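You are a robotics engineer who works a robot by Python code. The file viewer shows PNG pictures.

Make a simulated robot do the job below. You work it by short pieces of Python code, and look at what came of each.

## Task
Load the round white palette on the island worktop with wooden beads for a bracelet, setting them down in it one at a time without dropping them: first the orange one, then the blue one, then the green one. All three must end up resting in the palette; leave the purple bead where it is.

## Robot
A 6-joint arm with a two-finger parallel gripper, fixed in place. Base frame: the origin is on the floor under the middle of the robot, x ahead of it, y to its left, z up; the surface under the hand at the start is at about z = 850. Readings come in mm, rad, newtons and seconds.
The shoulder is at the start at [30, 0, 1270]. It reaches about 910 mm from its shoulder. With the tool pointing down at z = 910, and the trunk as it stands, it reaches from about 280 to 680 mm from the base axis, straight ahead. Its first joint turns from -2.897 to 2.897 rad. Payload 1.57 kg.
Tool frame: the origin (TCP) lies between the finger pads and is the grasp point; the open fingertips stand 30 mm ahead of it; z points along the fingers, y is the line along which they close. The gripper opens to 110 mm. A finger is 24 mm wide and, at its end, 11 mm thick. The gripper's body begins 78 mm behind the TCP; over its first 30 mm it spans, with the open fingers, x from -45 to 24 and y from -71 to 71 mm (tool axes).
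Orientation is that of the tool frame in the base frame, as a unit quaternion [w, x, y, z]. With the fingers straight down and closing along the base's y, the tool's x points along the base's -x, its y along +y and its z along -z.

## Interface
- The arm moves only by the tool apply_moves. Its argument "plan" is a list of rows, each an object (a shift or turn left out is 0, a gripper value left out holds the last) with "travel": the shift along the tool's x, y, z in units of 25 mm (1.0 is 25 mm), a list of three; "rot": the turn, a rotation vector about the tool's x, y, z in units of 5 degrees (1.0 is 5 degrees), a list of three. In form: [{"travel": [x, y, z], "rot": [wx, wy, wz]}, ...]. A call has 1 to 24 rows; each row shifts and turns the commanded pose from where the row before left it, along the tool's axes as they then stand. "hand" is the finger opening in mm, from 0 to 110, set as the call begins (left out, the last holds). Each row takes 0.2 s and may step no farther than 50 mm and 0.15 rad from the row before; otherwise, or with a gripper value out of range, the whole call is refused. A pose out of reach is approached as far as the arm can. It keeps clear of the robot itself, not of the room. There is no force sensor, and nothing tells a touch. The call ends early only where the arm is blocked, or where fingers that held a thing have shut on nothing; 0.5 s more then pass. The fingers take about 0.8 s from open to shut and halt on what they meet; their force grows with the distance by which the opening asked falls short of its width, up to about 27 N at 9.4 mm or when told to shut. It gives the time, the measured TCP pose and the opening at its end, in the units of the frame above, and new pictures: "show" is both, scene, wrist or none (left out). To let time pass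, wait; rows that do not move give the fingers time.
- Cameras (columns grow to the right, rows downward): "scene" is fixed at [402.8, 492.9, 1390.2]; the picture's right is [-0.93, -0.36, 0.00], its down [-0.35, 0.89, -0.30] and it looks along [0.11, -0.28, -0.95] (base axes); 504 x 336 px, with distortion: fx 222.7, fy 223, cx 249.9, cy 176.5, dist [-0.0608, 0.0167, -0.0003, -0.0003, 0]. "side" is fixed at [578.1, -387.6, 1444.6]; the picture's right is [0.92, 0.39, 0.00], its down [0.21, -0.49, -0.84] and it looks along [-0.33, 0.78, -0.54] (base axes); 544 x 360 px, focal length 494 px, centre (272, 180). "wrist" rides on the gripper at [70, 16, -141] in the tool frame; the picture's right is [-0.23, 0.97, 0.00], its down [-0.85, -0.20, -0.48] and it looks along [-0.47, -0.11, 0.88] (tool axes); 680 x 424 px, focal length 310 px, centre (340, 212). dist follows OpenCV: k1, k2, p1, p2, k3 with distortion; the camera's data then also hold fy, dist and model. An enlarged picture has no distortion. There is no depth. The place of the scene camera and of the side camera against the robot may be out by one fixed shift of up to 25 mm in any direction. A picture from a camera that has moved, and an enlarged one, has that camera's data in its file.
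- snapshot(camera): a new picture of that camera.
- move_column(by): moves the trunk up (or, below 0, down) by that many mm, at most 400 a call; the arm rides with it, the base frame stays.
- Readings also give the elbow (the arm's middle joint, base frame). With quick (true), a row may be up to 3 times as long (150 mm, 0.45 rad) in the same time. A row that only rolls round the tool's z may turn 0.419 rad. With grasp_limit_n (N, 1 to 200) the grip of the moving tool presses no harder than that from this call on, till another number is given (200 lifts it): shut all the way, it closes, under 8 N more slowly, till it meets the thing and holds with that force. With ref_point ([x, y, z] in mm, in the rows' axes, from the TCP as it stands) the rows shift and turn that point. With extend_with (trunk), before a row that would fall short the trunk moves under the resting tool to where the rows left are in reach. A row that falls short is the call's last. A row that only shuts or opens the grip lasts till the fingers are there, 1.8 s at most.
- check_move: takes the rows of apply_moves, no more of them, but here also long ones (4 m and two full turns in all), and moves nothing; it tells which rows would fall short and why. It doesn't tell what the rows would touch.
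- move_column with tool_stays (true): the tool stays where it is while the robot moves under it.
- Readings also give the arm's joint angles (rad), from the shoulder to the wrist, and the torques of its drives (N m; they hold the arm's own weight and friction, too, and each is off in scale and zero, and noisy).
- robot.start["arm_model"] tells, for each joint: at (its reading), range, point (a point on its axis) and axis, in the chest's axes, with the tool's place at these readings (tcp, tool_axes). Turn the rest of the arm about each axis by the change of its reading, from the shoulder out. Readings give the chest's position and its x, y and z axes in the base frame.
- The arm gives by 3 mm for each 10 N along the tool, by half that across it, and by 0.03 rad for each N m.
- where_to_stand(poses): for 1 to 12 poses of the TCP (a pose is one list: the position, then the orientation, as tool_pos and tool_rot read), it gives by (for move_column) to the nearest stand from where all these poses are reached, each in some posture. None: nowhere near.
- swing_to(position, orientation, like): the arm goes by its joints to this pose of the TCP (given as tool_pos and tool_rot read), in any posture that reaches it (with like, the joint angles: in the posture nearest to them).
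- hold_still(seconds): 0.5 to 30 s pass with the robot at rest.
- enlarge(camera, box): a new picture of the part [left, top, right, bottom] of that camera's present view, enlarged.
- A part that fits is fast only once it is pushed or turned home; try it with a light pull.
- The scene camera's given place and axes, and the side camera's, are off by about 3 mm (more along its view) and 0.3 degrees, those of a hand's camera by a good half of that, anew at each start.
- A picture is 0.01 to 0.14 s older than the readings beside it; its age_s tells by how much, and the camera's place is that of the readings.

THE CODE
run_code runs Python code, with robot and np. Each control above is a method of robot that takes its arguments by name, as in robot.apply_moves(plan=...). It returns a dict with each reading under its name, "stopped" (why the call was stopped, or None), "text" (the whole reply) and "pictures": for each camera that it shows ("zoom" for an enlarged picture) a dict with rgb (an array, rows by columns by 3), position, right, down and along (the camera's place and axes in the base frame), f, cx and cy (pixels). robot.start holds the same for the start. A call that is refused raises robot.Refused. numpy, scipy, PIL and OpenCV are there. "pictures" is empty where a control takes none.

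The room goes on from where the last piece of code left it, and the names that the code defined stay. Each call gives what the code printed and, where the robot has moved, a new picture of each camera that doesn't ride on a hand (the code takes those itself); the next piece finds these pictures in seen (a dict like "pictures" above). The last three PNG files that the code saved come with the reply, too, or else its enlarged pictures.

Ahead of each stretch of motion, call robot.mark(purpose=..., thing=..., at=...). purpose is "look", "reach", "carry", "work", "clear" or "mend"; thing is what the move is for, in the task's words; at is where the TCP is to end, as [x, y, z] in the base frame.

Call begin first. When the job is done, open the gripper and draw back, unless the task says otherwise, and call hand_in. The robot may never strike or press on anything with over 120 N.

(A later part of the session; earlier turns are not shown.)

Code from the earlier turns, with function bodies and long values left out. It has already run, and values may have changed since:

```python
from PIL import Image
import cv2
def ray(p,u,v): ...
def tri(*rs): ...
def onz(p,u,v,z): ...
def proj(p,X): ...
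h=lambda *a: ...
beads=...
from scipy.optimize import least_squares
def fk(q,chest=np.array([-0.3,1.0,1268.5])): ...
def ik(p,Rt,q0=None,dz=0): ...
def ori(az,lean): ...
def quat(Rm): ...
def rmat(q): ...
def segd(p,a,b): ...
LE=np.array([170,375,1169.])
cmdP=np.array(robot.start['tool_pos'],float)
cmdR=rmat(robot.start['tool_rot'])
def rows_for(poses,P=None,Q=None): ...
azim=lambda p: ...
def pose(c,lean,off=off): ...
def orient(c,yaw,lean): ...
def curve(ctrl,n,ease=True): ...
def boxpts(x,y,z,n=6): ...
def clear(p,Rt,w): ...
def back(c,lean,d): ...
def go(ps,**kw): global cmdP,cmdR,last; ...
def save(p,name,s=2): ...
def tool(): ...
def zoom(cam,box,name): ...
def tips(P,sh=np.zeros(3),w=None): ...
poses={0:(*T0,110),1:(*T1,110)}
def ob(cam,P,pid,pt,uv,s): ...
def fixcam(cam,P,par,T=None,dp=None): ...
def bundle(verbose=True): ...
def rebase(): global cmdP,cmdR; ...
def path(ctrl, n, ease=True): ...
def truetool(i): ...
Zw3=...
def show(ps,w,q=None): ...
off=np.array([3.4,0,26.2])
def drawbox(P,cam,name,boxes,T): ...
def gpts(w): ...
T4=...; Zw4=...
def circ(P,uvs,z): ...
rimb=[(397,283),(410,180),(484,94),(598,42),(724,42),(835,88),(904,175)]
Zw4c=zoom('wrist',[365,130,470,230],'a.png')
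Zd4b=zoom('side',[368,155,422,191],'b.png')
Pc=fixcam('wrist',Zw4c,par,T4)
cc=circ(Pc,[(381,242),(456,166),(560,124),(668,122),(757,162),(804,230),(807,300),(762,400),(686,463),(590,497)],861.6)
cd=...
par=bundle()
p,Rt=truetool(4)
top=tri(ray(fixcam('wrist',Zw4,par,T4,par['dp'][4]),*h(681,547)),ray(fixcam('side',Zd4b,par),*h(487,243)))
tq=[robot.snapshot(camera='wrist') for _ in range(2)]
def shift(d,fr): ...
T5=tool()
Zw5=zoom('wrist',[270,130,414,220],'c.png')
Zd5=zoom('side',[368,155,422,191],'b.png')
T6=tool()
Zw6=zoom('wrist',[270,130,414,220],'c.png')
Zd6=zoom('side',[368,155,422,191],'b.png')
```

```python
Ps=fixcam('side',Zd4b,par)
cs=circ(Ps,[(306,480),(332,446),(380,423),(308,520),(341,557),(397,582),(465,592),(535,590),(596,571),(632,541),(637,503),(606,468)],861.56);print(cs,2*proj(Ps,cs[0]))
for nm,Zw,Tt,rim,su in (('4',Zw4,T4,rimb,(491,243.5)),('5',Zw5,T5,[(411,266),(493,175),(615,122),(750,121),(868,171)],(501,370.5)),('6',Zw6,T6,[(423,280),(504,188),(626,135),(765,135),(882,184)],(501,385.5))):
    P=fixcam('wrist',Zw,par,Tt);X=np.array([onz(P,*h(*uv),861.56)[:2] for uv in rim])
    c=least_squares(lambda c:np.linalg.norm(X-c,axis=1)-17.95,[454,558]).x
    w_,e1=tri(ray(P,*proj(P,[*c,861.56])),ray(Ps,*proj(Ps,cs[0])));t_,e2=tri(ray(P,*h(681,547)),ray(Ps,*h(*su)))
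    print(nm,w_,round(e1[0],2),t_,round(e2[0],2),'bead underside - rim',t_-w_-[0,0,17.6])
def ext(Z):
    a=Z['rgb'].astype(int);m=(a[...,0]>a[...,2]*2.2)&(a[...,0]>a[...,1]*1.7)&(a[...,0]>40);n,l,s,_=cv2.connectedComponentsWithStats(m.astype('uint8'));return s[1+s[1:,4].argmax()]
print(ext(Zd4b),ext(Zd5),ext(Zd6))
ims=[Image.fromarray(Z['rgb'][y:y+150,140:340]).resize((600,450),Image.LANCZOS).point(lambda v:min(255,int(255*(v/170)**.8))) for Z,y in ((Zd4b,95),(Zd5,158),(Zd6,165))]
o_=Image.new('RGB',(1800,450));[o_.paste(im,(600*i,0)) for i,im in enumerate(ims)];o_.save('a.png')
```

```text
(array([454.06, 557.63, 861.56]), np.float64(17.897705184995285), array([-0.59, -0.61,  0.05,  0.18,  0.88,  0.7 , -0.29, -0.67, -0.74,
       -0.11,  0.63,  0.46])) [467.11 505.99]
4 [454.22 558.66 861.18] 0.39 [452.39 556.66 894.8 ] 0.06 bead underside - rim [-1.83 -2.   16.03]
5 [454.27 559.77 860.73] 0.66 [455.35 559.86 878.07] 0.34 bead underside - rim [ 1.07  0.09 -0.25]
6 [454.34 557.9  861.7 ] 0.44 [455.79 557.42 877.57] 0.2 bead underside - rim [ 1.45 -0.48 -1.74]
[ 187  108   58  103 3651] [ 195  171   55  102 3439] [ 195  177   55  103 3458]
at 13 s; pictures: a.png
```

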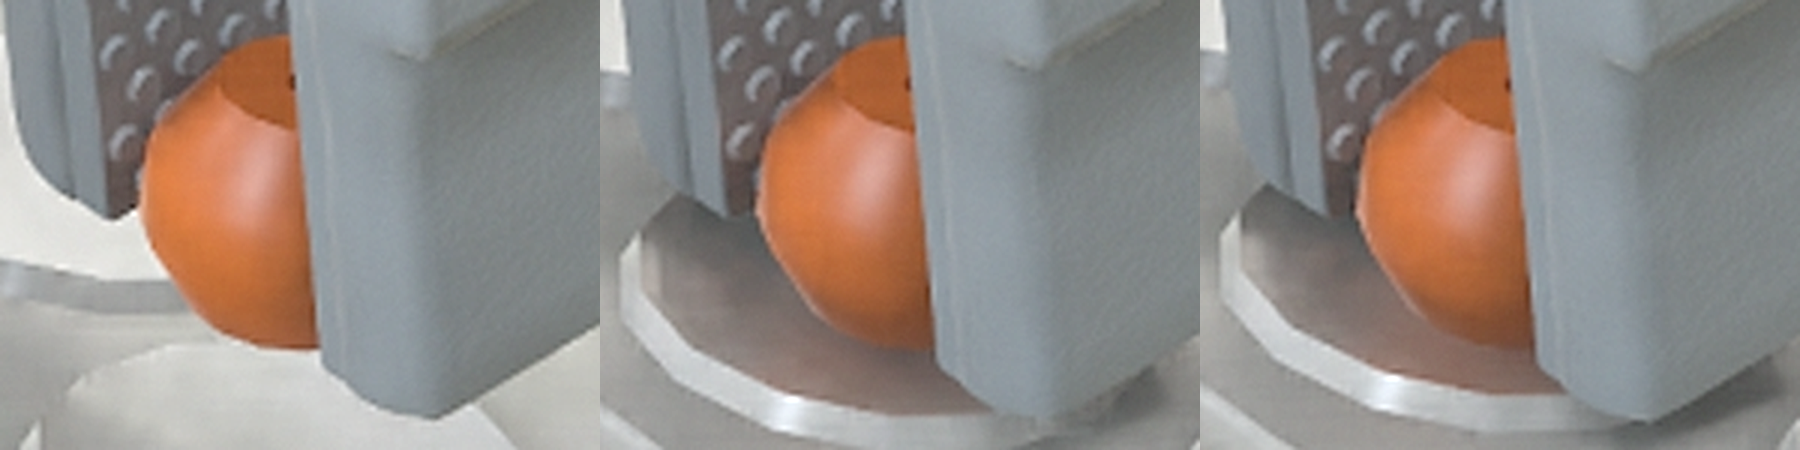

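```python
rebase()
r=go(shift([0,0,-1.1],[1]),show='wrist');T7=tool()
Zw7=zoom('wrist',[270,130,414,220],'c.png');Zd7=zoom('side',[368,155,422,191],'b.png')
print(T7[0]+T7[1]@off,ext(Zd7))
```

```text
clock: 13.1
tool_pos: [453.8, 556.0, 893.2]
tool_rot: [0.116, -0.44, 0.889, 0.053]
width: 21.2
joint angles: [-0.923, 1.513, 0.0, 0.576, -0.258, 0.93, -0.234]
joint torques: [0.2, -22.96, -0.58, -5.63, -0.02, -0.2, 0.09]
elbow: [238.3, 272.7, 1252.4]
joints allow a turn about the tool's z of: [3.142, -2.793]
trunk travel left (down, up): [-263.0, 327.0]
chest position: [-1.4, 0.4, 1270.0]
chest axes: [[1.0, 0.0, 0.0], [0.0, 1.0, 0.0001], [0.0, -0.0001, 1.0]]
err [0.  0.1 0.7] [0. 0. 0.]
[455.99 558.52 866.99] [ 195  176   55  103 3441]
at 13 s; pictures: scene, side, c.png, b.png
```

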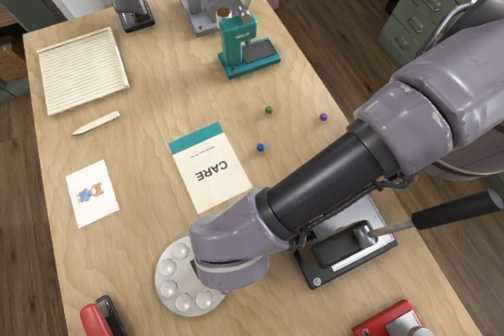

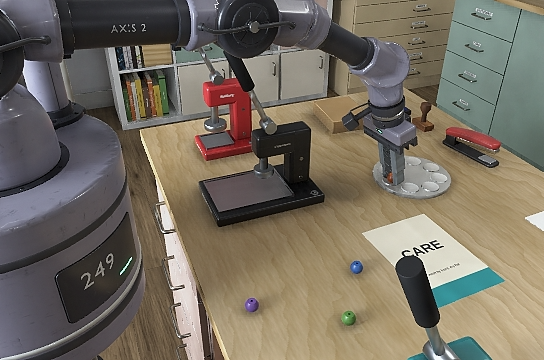

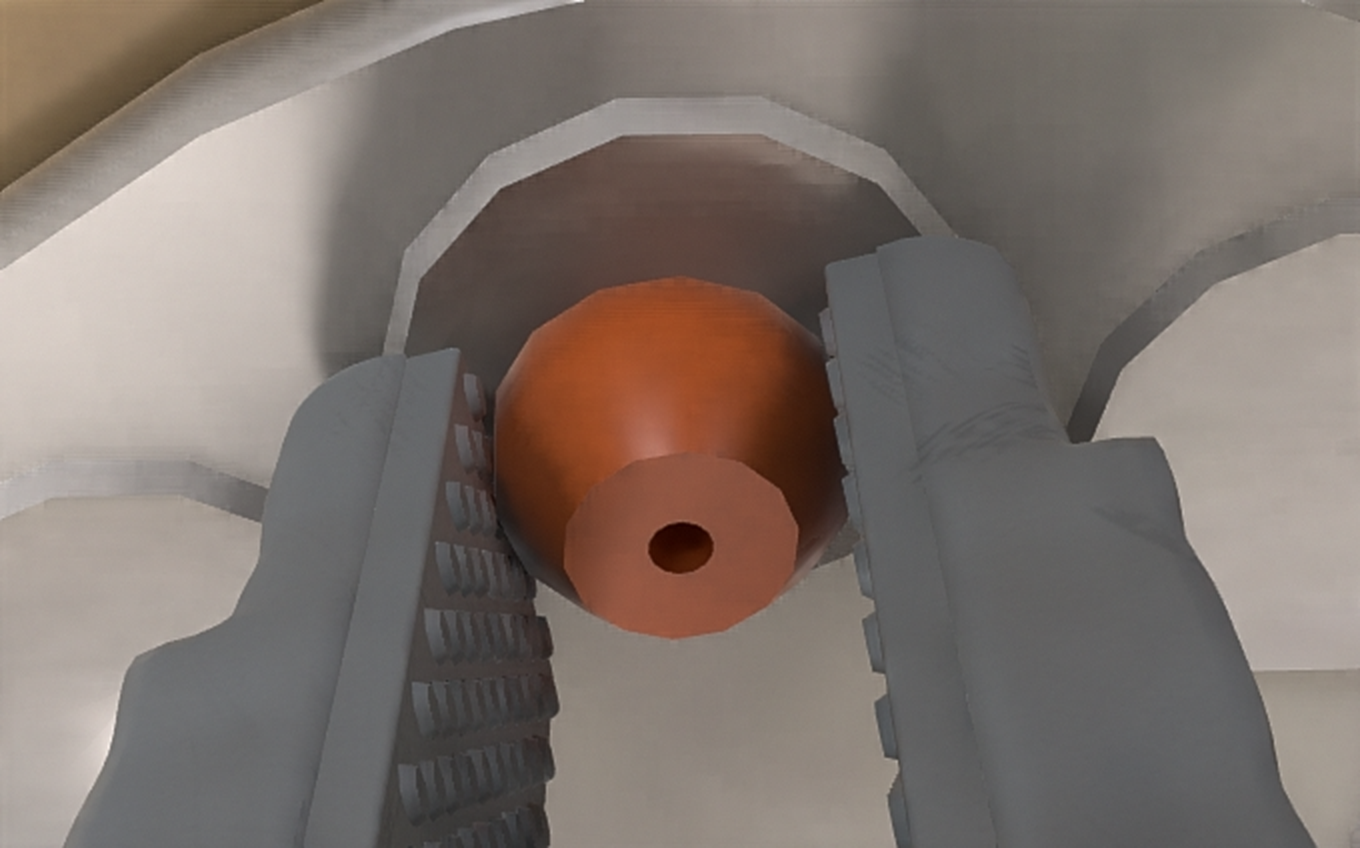

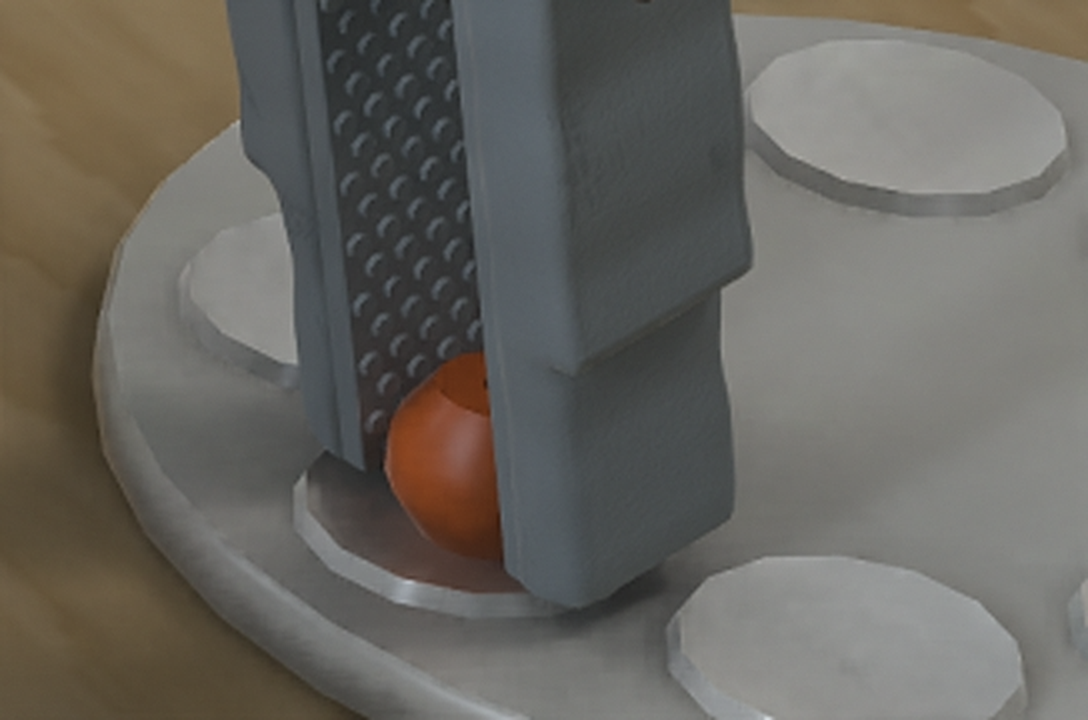

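```python
Ze=zoom('scene',[270,40,504,280],'a.png');Pe=fixcam('scene',Ze,par)
q,e,pts=ik(*T7,last['joint angles']);a=np.radians(azim(T7[0]));tv=np.array([-np.sin(a),np.cos(a),0])
for s in (0,40,60,80,100): print(s,2*proj(Pe,pts[3]+s*tv),2*proj(Pe,pts[4]+s*tv))
print('lever lateral',(LE-pts[3])@tv,'at c',(np.array([172,371])-[29.9,.6])@[-np.sin(np.radians(azim(par['pts']['c']))),np.cos(np.radians(azim(par['pts']['c'])))])
robot.mark(purpose='clear',thing='orange bead',at=[float(x) for x in T7[0]+[-4,-6,35]])
rebase()
r=go([(cmdP,cmdR)],hand=36,show='wrist');T8=tool()
Zw8=zoom('wrist',[270,130,414,220],'c.png');Zd8=zoom('side',[368,155,422,191],'b.png')
```

```text
0 [1042.28    0.99] [728.57 203.96]
40 [1168.54   95.14] [833.39 310.07]
60 [1238.    146.94] [891.   368.39]
80 [1312.26  202.32] [952.54 430.69]
100 [1391.84  261.66] [1018.43  497.39]
lever lateral 114.7705808942775 at c 89.68615848672383
clock: 13.6
tool_pos: [453.6, 556.8, 891.5]
tool_rot: [0.116, -0.44, 0.889, 0.053]
width: 36.1
joint angles: [-0.923, 1.515, 0.0, 0.574, -0.257, 0.93, -0.234]
joint torques: [0.71, -22.98, -0.49, -6.2, -0.06, -0.19, 0.03]
elbow: [236.6, 276.4, 1253.0]
joints allow a turn about the tool's z of: [3.142, -2.793]
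trunk travel left (down, up): [-263.0, 327.0]
chest position: [-1.2, 0.6, 1270.0]
chest axes: [[1.0, 0.0, -0.0001], [0.0, 1.0, -0.0001], [0.0001, 0.0001, 1.0]]
err [-0.2  0.8 -1.7] [0. 0. 0.]
at 14 s; pictures: scene, side, a.png, c.png, b.png
```

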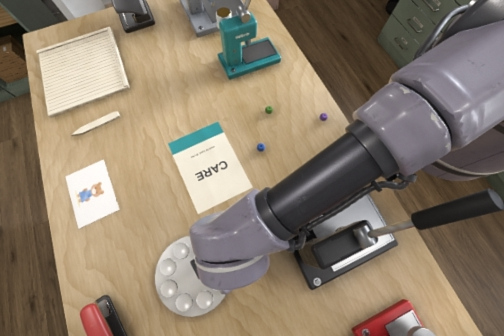

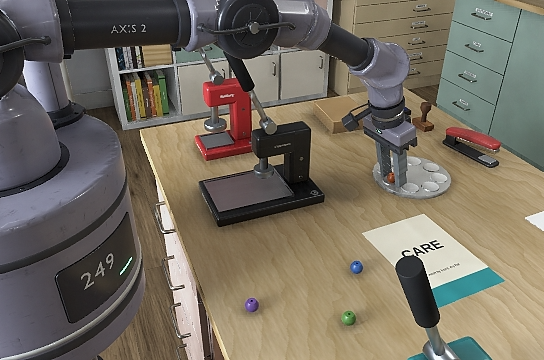

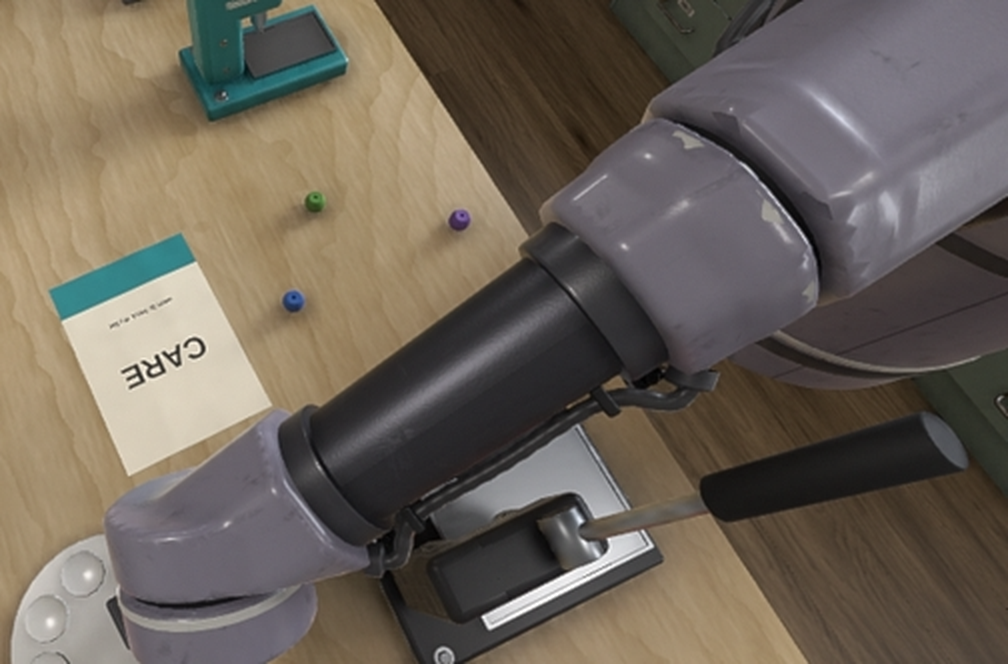

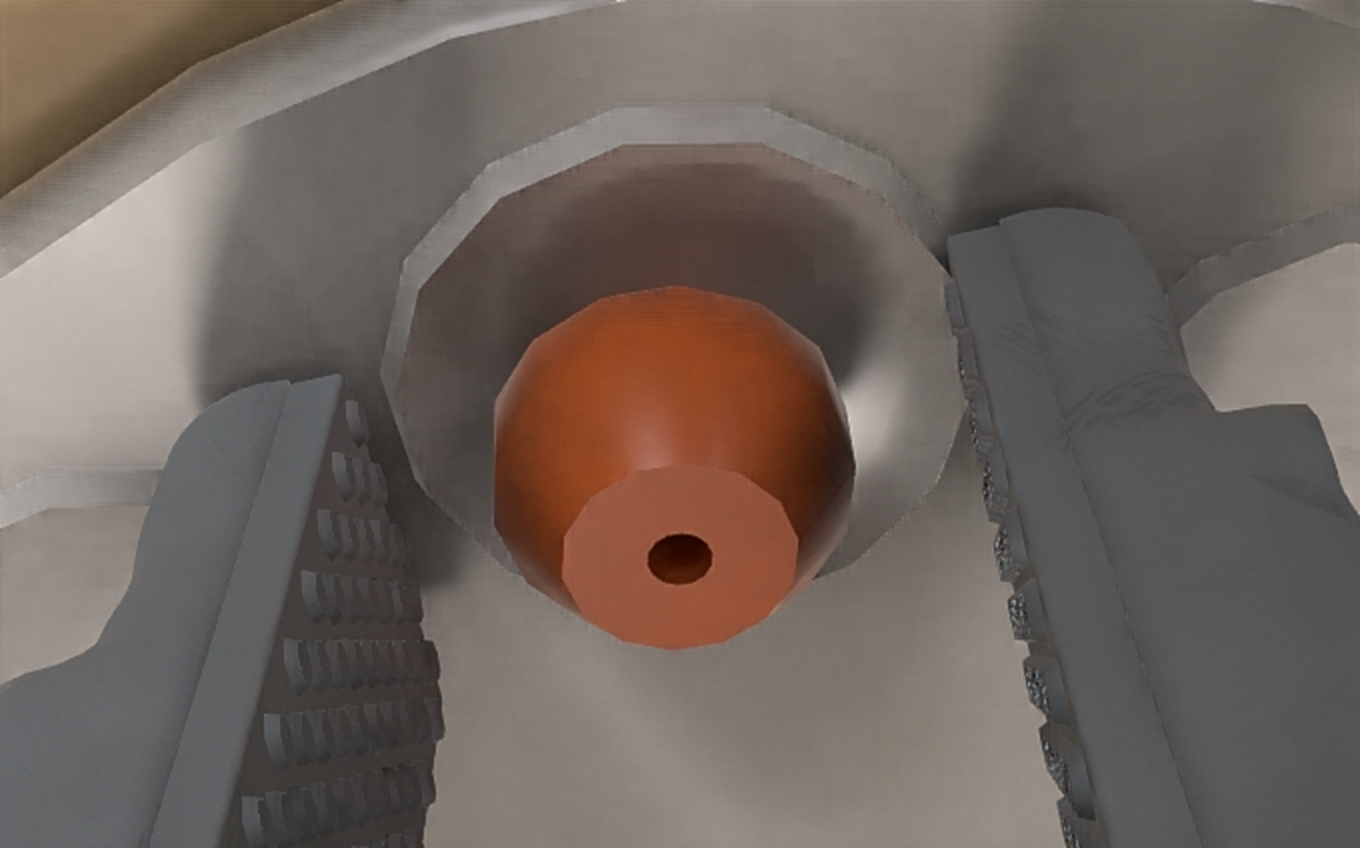

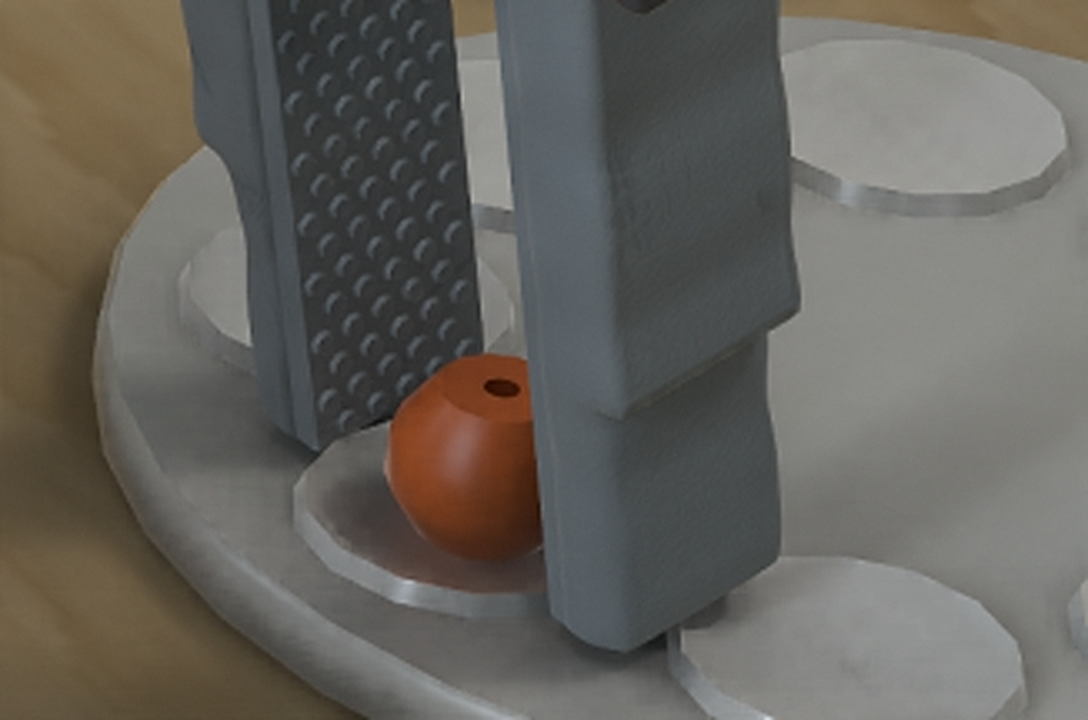

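```python
off=np.array([4,0,26.2]);bc={n:par['pts'][n]-[0,0,8.8] for n in beads}
rebase()
r=go(shift([-4,-6,35],[.2,.6,1]))
bl=bc['blue'];hov=back(bl,14,24)
ps=path([[452,500,925,14.5],[452,290,935,14],[*hov,14]],13)
m,t=show(ps,36)
if m[0]>60 and m[1]>35 and m[3]>120 and t.startswith('every'):
    robot.mark(purpose='reach',thing='blue bead',at=[float(x) for x in pose(bl,14,off)[0]])
    r=go(ps,show='wrist');T9=tool()
    Zw9=zoom('wrist',[270,120,414,210],'c.png');Zs9=zoom('scene',[230,115,310,170],'a.png');Zd9=zoom('side',[310,225,400,285],'b.png')
    print(2*proj(fixcam('wrist',Zw9,par,T9),par['pts']['blue']));tips(fixcam('side',Zd9,par));tips(fixcam('scene',Zs9,par))
```

```text
clock: 14.7
tool_pos: [450.7, 550.4, 927.3]
tool_rot: [0.116, -0.439, 0.889, 0.053]
width: 36.1
joint angles: [-0.922, 1.37, 0.0, 0.771, -0.239, 0.866, -0.215]
joint torques: [0.6, -22.56, -0.18, -6.47, -0.05, -0.19, -0.01]
elbow: [235.7, 273.4, 1303.3]
joints allow a turn about the tool's z of: [3.142, -2.793]
trunk travel left (down, up): [-263.0, 327.0]
chest position: [-1.3, 0.6, 1270.0]
chest axes: [[1.0, 0.0, 0.0], [0.0, 1.0, -0.0001], [0.0, 0.0001, 1.0]]
err [ 1.1 -0.4  0.8] [ 0.01  0.01 -0.1 ]
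[451.48 548.15 902.16] [-0.92  1.35  0.    0.81 -0.23  0.85 -0.21] 0.0 (116, 45, 46) 171 5 0.2
[451.58 534.59 906.57] [-0.91  1.29  0.    0.91 -0.22  0.79 -0.19] 0.0 (113, 48, 51) 185 14 0.7
[451.68 513.39 911.39] [-0.88  1.23  0.    1.05 -0.2   0.71 -0.17] 0.0 (108, 58, 56) 195 22 1.1
[451.76 486.16 915.6 ] [-0.86  1.15  0.    1.2  -0.17  0.62 -0.15] 0.0 (107, 70, 60) 204 28 1.5
[451.81 454.59 918.66] [-0.82  1.09  0.    1.34 -0.15  0.54 -0.12] 0.0 (110, 63, 63) 212 32 1.9
[451.84 420.41 920.18] [-0.78  1.03  0.    1.47 -0.13  0.45 -0.1 ] 0.0 (118, 69, 64) 219 34 2.2
[451.83 385.37 919.84] [-0.74  0.98  0.    1.58 -0.11  0.37 -0.08] 0.0 (132, 86, 64) 226 35 2.5
[451.79 351.25 917.36] [-0.69  0.95  0.    1.68 -0.09  0.3  -0.06] 0.0 (140, 108, 62) 235 34 2.6
[451.72 319.93 912.45] [-0.65  0.93  0.    1.76 -0.07  0.23 -0.04] 0.0 (150, 129, 57) 244 32 2.6
[451.61 293.43 904.96] [-0.61  0.93  0.    1.82 -0.06  0.17 -0.03] 0.0 (162, 146, 49) 254 27 2.3
[451.47 274.02 895.27] [-0.58  0.94  0.    1.85 -0.05  0.12 -0.02] 0.0 (172, 159, 40) 261 22 1.8
[451.34 263.51 885.7 ] [-0.56  0.95  0.    1.87 -0.03  0.09 -0.01] 0.0 (177, 165, 30) 265 14 1.0
[451.29 260.69 881.43] [-0.55  0.96  0.    1.87 -0.02  0.07 -0.02] 0.0 (179, 167, 26) 266 5 0.3
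every row is in reach
clock: 17.7
tool_pos: [450.7, 258.9, 907.3]
tool_rot: [0.116, -0.273, 0.955, 0.034]
width: 36.1
joint angles: [-0.552, 0.97, 0.0, 1.861, 0.044, 0.08, -0.087]
joint torques: [0.83, -17.33, 0.03, -3.27, -0.14, -0.23, 0.08]
elbow: [288.3, 159.3, 1431.6]
joints allow a turn about the tool's z of: [3.316, -3.142]
trunk travel left (down, up): [-263.0, 327.0]
chest position: [-1.4, 0.4, 1270.0]
chest axes: [[1.0, 0.0, 0.0001], [0.0, 1.0, 0.0001], [-0.0001, -0.0001, 1.0]]
err [ 1.5  -0.5  -0.52] [0.01 0.15 0.23]
[676.7  481.68]
  y 18.05 [(12, array([461.53, 344.06])), (-12, array([622.65, 297.13]))]
  y 29.05 [(12, array([440.21, 294.12])), (-12, array([599.61, 247.68]))]
  y -18.05 [(12, array([534.87, 515.79])), (-12, array([701.91, 467.15]))]
  y -29.05 [(12, array([558.3 , 570.65])), (-12, array([727.23, 521.47]))]
  y 18.05 [(12, array([468.29, 422.37])), (-12, array([359.82, 429.97]))]
  y 29.05 [(12, array([479.37, 470.09])), (-12, array([370.38, 478.32]))]
  y -18.05 [(12, array([432.84, 269.68])), (-12, array([326.03, 275.28]))]
  y -29.05 [(12, array([422.3, 224.3])), (-12, array([315.99, 229.32]))]
at 18 s; pictures: scene, side, c.png, a.png, b.png
```

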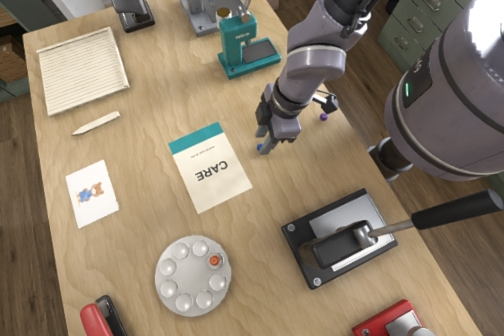

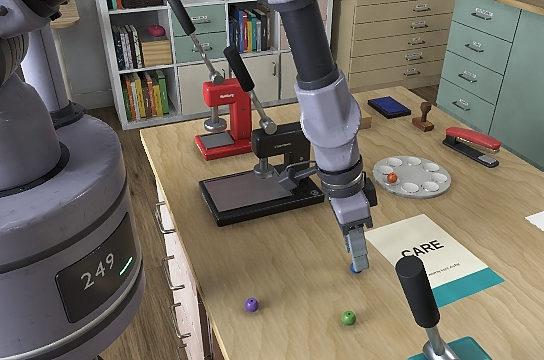

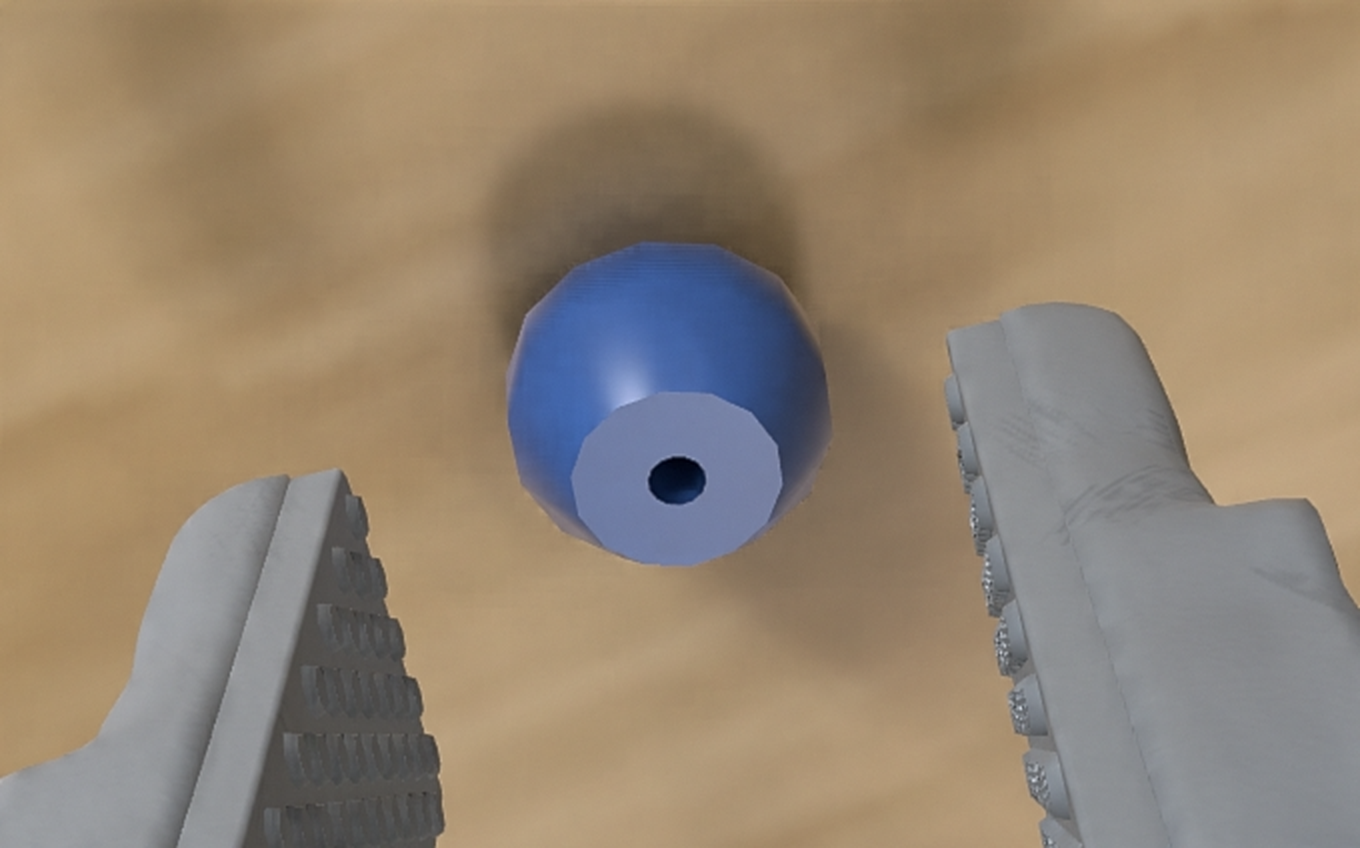

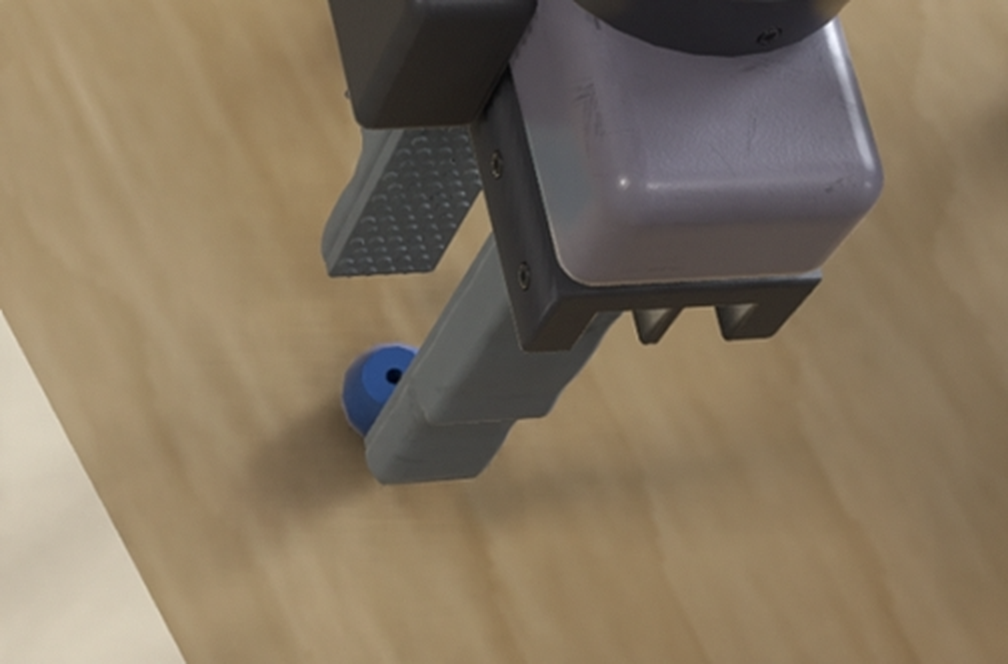

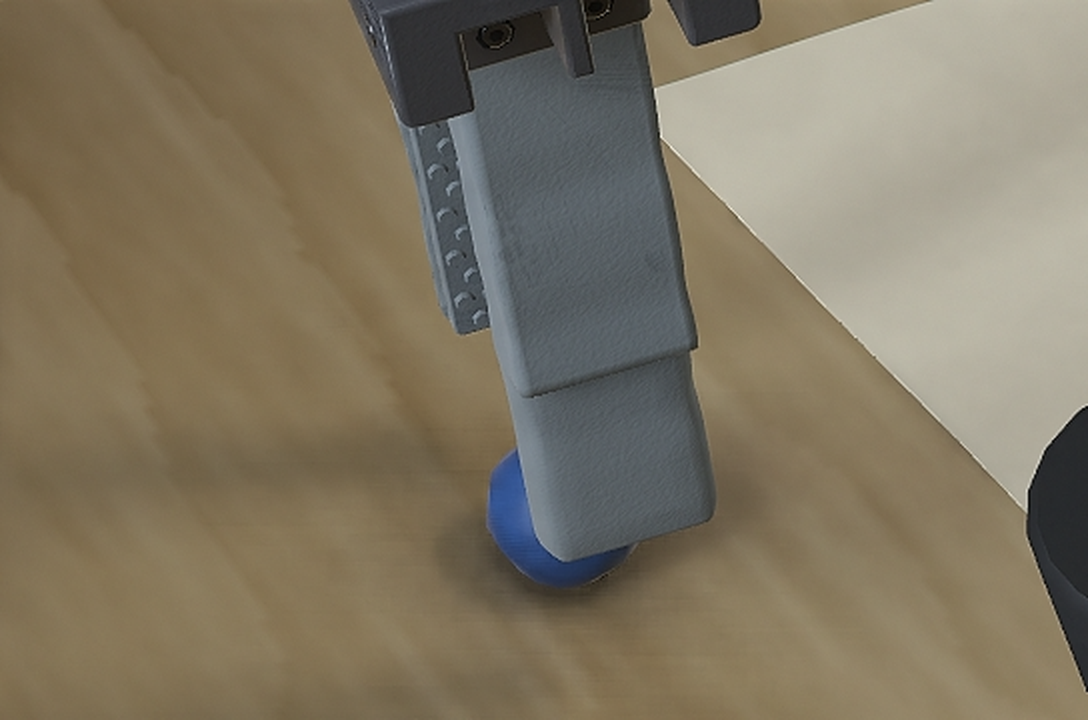

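```python
poses[9]=(*T9,36.1)
ob('wrist',Zw9,9,'blue',(677.5,480),3);ob('scene',Zs9,9,(-1,-1),(330,276),2);ob('scene',Zs9,9,(1,-1),(433,271),2);ob('side',Zd9,9,(1,1),(459,335),2);ob('side',Zd9,9,(0,-2),(638,540),4)
par=bundle(False);bc={n:par['pts'][n]-[0,0,8.8] for n in beads}
cmdP,cmdR=truetool(9);print(cmdP-T9[0],bc['blue'],cmdR.T@(bc['blue']-cmdP))
r=go(shift(bc['blue']-(cmdP+cmdR@off),[.25,.6,.87,1]),show='wrist');T10=tool()
Zw10=zoom('wrist',[270,130,414,220],'a.png')
def hole(Z,guess,rad=70):
    g=cv2.GaussianBlur(Z['rgb'].astype(float).sum(2),(0,0),1);yy,xx=np.mgrid[:g.shape[0],:g.shape[1]]
    m=np.hypot(xx-guess[0]/2,yy-guess[1]/2)<rad/2;lo_=g[m].min();th=lo_+.55*(np.median(g[m])-lo_)
    n,l,s,c=cv2.connectedComponentsWithStats((m&(g<th)).astype('uint8'));i=1+s[1:,4].argmax();return 2*(c[i]+.5),s[i,4]
u,ar=hole(Zw10,(681,540));print('hole',u,ar,'ref',hole(Zw3,(681,540)),T10[1].T@(bc['blue']-T10[0]))
if np.linalg.norm(u-[680,538])<35 and 500<ar<900:
    r=go([(cmdP,cmdR)],hand=0,show='wrist');T11=tool()
    Zw11=zoom('wrist',[270,130,414,220],'c.png');Zd11=zoom('side',[310,225,400,285],'b.png');tips(fixcam('side',Zd11,par))
```

```text
[-0.39  0.27  0.17] [456.16 263.97 857.97] [ 4.59  0.89 49.86]
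clock: 18.9
tool_pos: [453.8, 262.8, 884.6]
tool_rot: [0.116, -0.273, 0.955, 0.034]
width: 36.1
joint angles: [-0.552, 1.035, 0.0, 1.815, 0.063, 0.058, -0.096]
joint torques: [1.08, -17.37, -0.6, -2.61, -0.09, -0.11, 0.0]
elbow: [296.5, 165.1, 1416.4]
joints allow a turn about the tool's z of: [3.316, -3.142]
trunk travel left (down, up): [-263.0, 327.0]
chest position: [-1.3, 0.4, 1270.0]
chest axes: [[1.0, 0.0, 0.0], [0.0, 1.0, 0.0001], [0.0, -0.0001, 1.0]]
err [-0.34  0.14  0.24] [-0.   -0.    0.01]
hole [682.2  548.23] 613 ref (array([681.03, 547.92]), np.int32(629)) [ 3.85 -0.3  26.48]
clock: 20.4
tool_pos: [454.1, 262.9, 884.4]
tool_rot: [0.116, -0.273, 0.955, 0.034]
width: 21.1
joint angles: [-0.552, 1.037, 0.0, 1.813, 0.063, 0.058, -0.096]
joint torques: [0.5, -18.53, -0.6, -2.65, -0.05, -0.22, 0.04]
elbow: [297.5, 161.3, 1412.1]
joints allow a turn about the tool's z of: [3.316, -3.142]
trunk travel left (down, up): [-263.0, 327.0]
chest position: [-1.3, 0.5, 1270.0]
chest axes: [[1.0, 0.0, 0.0], [0.0, 1.0, 0.0], [0.0, 0.0, 1.0]]
err [-0.04  0.24  0.04] [-0.   -0.    0.01]
  y 10.55 [(12, array([492.01, 487.18])), (-12, array([651.5 , 440.76]))]
  y 21.55 [(12, array([470.58, 436.23])), (-12, array([628.38, 390.29]))]
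  y -10.55 [(12, array([534.44, 588.02])), (-12, array([697.27, 540.64]))]
  y -21.55 [(12, array([557.27, 642.28])), (-12, array([721.9 , 594.38]))]
at 20 s; pictures: scene, side, a.png, c.png, b.png
```

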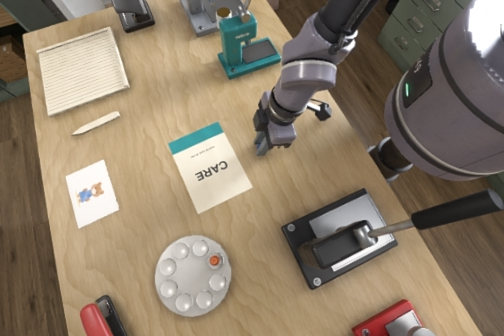

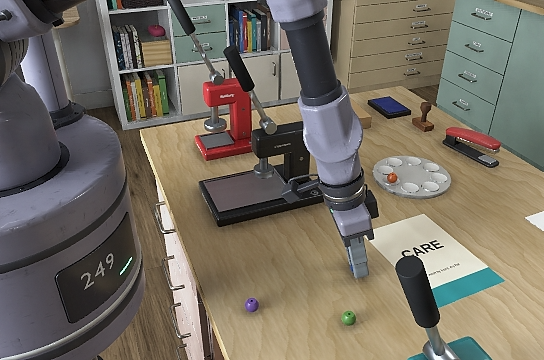

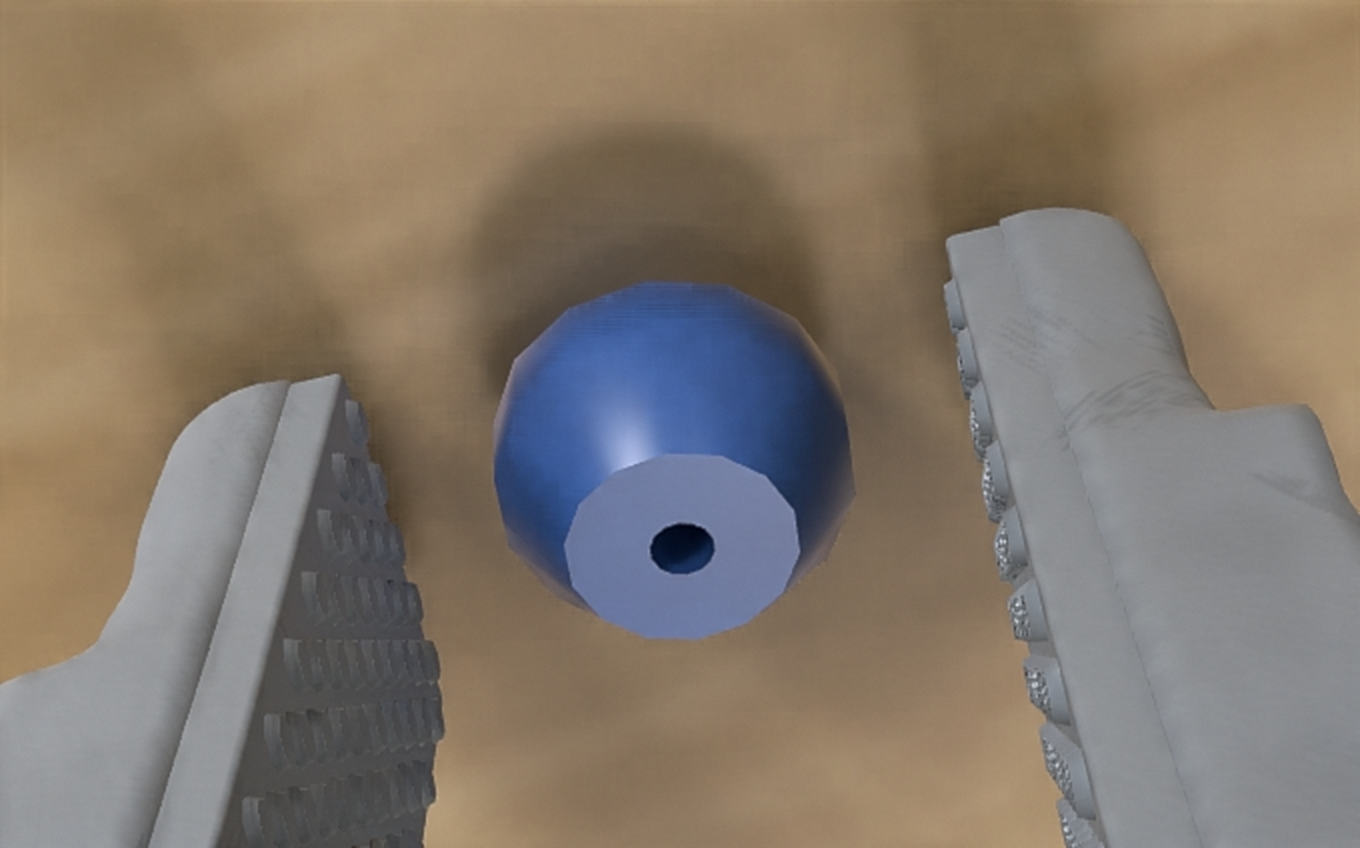

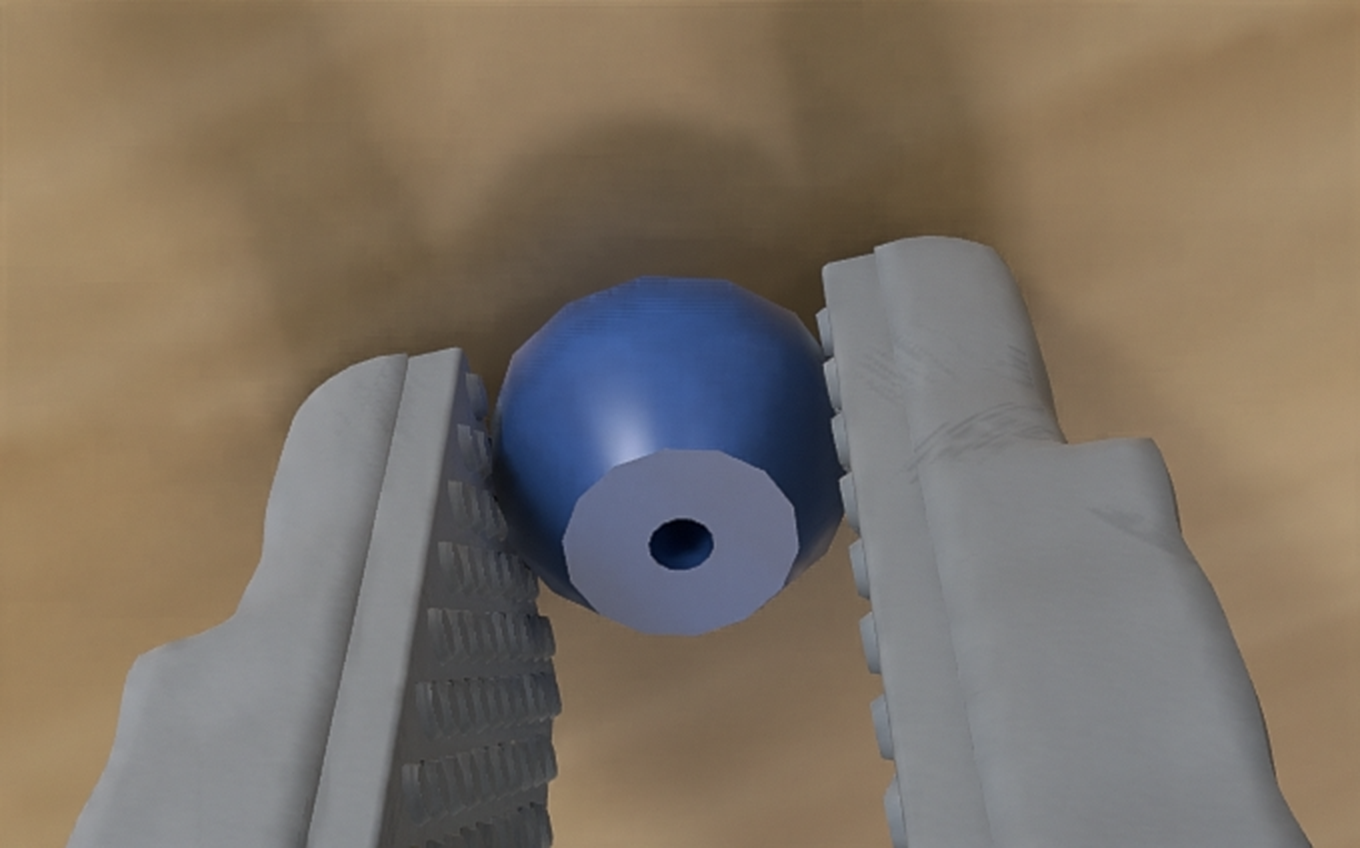

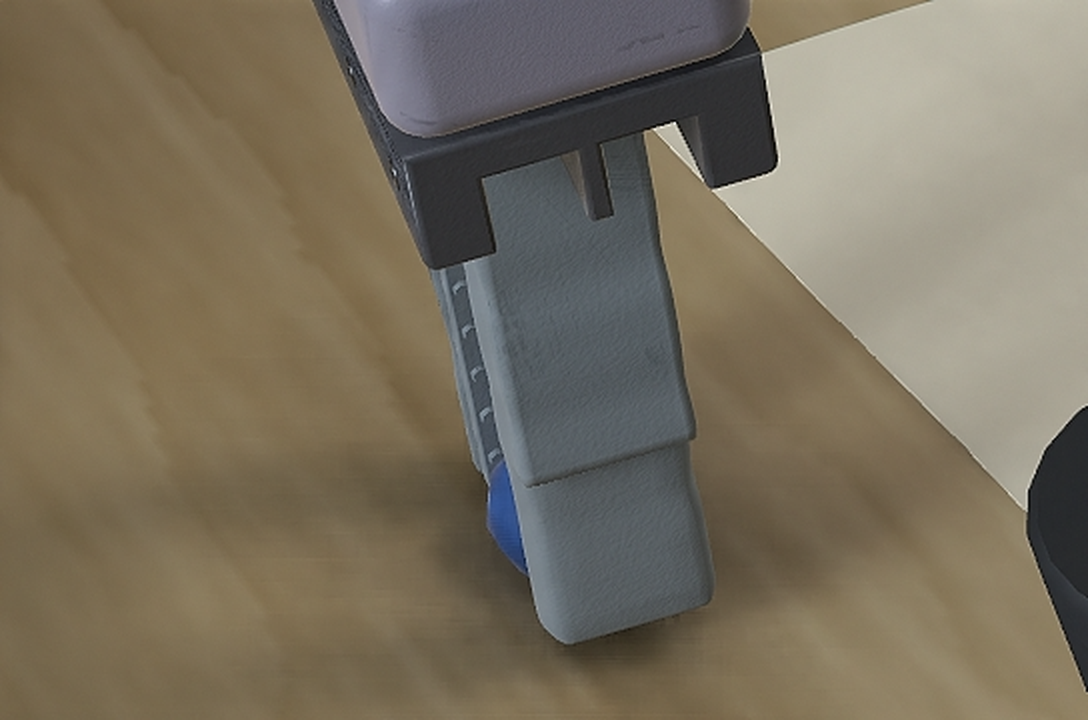

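```python
off=np.array([3.6,0,26.3]);rebase()
wc=par['pts']['c'];ob_=np.array([455.8,558,868.])
ps=path([[456,268,920,14],[462,400,940,14],[462,560,930,17],[wc[0],wc[1]-2,915,17.3],[wc[0],wc[1],883,17.3]],16)
m,t=show(ps,22)
fp=np.vstack([boxpts((-12,12),(-22,22),(9,30),12),boxpts((-12,12),(-27,27),(-30,9),12)])
print('to orange',[round(np.linalg.norm(p+fp@Rt.T-ob_,axis=1).min()-11) for p,Rt in ps+[pose([wc[0],wc[1],867],17.3,off)]])
print(ik(*pose([wc[0],wc[1],867],17.3,off))[0],ik(*pose([wc[0],wc[1],867],17.3,off))[2][3:5])
if m[0]>60 and m[1]>32 and m[3]>100 and t.startswith('every'):
    robot.mark(purpose='carry',thing='blue bead',at=[float(x) for x in pose([wc[0],wc[1],867.3],17.3,off)[0]])
    r=go(ps,show='wrist');T12=tool();print(T12[0]+T12[1]@off)
    Zw12=zoom('wrist',[270,130,414,220],'c.png');Zd12=zoom('side',[362,143,416,179],'b.png');tips(fixcam('side',Zd12,par))
```

```text
[456.44 264.8  862.45] [-0.55  1.02  0.    1.82  0.02  0.07 -0.06] 0.0 (179, 167, 7) 267 4 0.0
[456.42 267.22 874.82] [-0.56  0.99  0.    1.83  0.    0.09 -0.05] 0.0 (178, 166, 19) 267 13 0.2
[456.62 275.55 892.49] [-0.57  0.95  0.    1.83 -0.02  0.13 -0.05] 0.0 (175, 161, 37) 264 20 0.8
[457.23 293.77 910.01] [-0.6   0.92  0.    1.81 -0.04  0.2  -0.06] 0.0 (167, 150, 54) 259 25 1.6
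[458.21 321.02 922.5 ] [-0.64  0.92  0.    1.75 -0.06  0.27 -0.08] 0.0 (157, 134, 67) 251 30 2.3
[459.34 353.79 929.64] [-0.69  0.93  0.    1.66 -0.08  0.34 -0.09] 0.0 (148, 114, 74) 243 33 2.6
[460.39 389.53 933.09] [-0.73  0.97  0.    1.56 -0.1   0.42 -0.11] 0.0 (138, 93, 77) 235 36 2.7
[461.15 426.58 934.54] [-0.78  1.02  0.    1.44 -0.12  0.5  -0.13] 0.0 (127, 79, 79) 228 37 2.6
[461.19 463.66 934.37] [-0.82  1.08  0.    1.3  -0.15  0.57 -0.15] 0.0 (120, 76, 79) 221 37 2.4
[459.92 499.51 932.59] [-0.86  1.15  0.    1.15 -0.17  0.65 -0.17] 0.0 (118, 80, 77) 211 36 2.3
[456.5  532.75 929.24] [-0.89  1.22  0.    1.   -0.19  0.74 -0.19] 0.0 (119, 65, 73) 199 33 2.1
[449.74 561.58 924.15] [-0.93  1.3   0.    0.85 -0.21  0.81 -0.21] 0.0 (121, 57, 68) 181 30 1.9
[440.86 583.24 914.61] [-0.96  1.38  0.    0.71 -0.23  0.87 -0.23] 0.0 (121, 51, 59) 157 25 1.6
[434.93 593.95 899.63] [-0.97  1.45  0.    0.61 -0.24  0.91 -0.24] 0.0 (118, 45, 44) 137 19 0.9
[433.44 596.71 887.45] [-0.98  1.49  0.    0.56 -0.24  0.92 -0.24] 0.0 (115, 41, 31) 126 13 0.2
[433.34 597.1  883.  ] [-0.98  1.51  0.    0.53 -0.25  0.93 -0.25] 0.0 (114, 40, 27) 122 4 0.0
every row is in reach
to orange [254, 253, 245, 230, 206, 177, 145, 113, 84, 62, 50, 40, 30, 21, 15, 13, 9]
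[-0.98  1.57  0.    0.46 -0.25  0.94 -0.25] [array([ 222.24,  284.98, 1233.04]), array([ 282.26,  373.65, 1220.7 ])]
clock: 24.0
tool_pos: [432.4, 593.0, 910.3]
tool_rot: [0.13, -0.462, 0.875, 0.071]
width: 21.1
joint angles: [-0.974, 1.517, 0.0, 0.52, -0.246, 0.942, -0.248]
joint torques: [1.39, -23.73, -0.03, -6.7, -0.06, -0.24, 0.01]
elbow: [222.8, 288.0, 1254.0]
joints allow a turn about the tool's z of: [3.142, -2.793]
trunk travel left (down, up): [-263.0, 327.0]
chest position: [-1.3, 0.6, 1270.0]
chest axes: [[1.0, 0.0, 0.0], [0.0, 1.0, -0.0001], [0.0, 0.0001, 1.0]]
err [ 1.52 -0.47  1.12] [-0.09  0.35 -0.22]
[434.71 596.58 884.1 ]
  y 10.55 [(12, array([390.6, 386.4])), (-12, array([549.86, 277.15]))]
  y 21.55 [(12, array([322.72, 344.2 ])), (-12, array([481.27, 235.96]))]
  y -10.55 [(12, array([523.52, 469.04])), (-12, array([684.14, 357.8 ]))]
  y -21.55 [(12, array([594.27, 513.03])), (-12, array([755.61, 400.72]))]
at 24 s; pictures: scene, side, c.png, b.png
```

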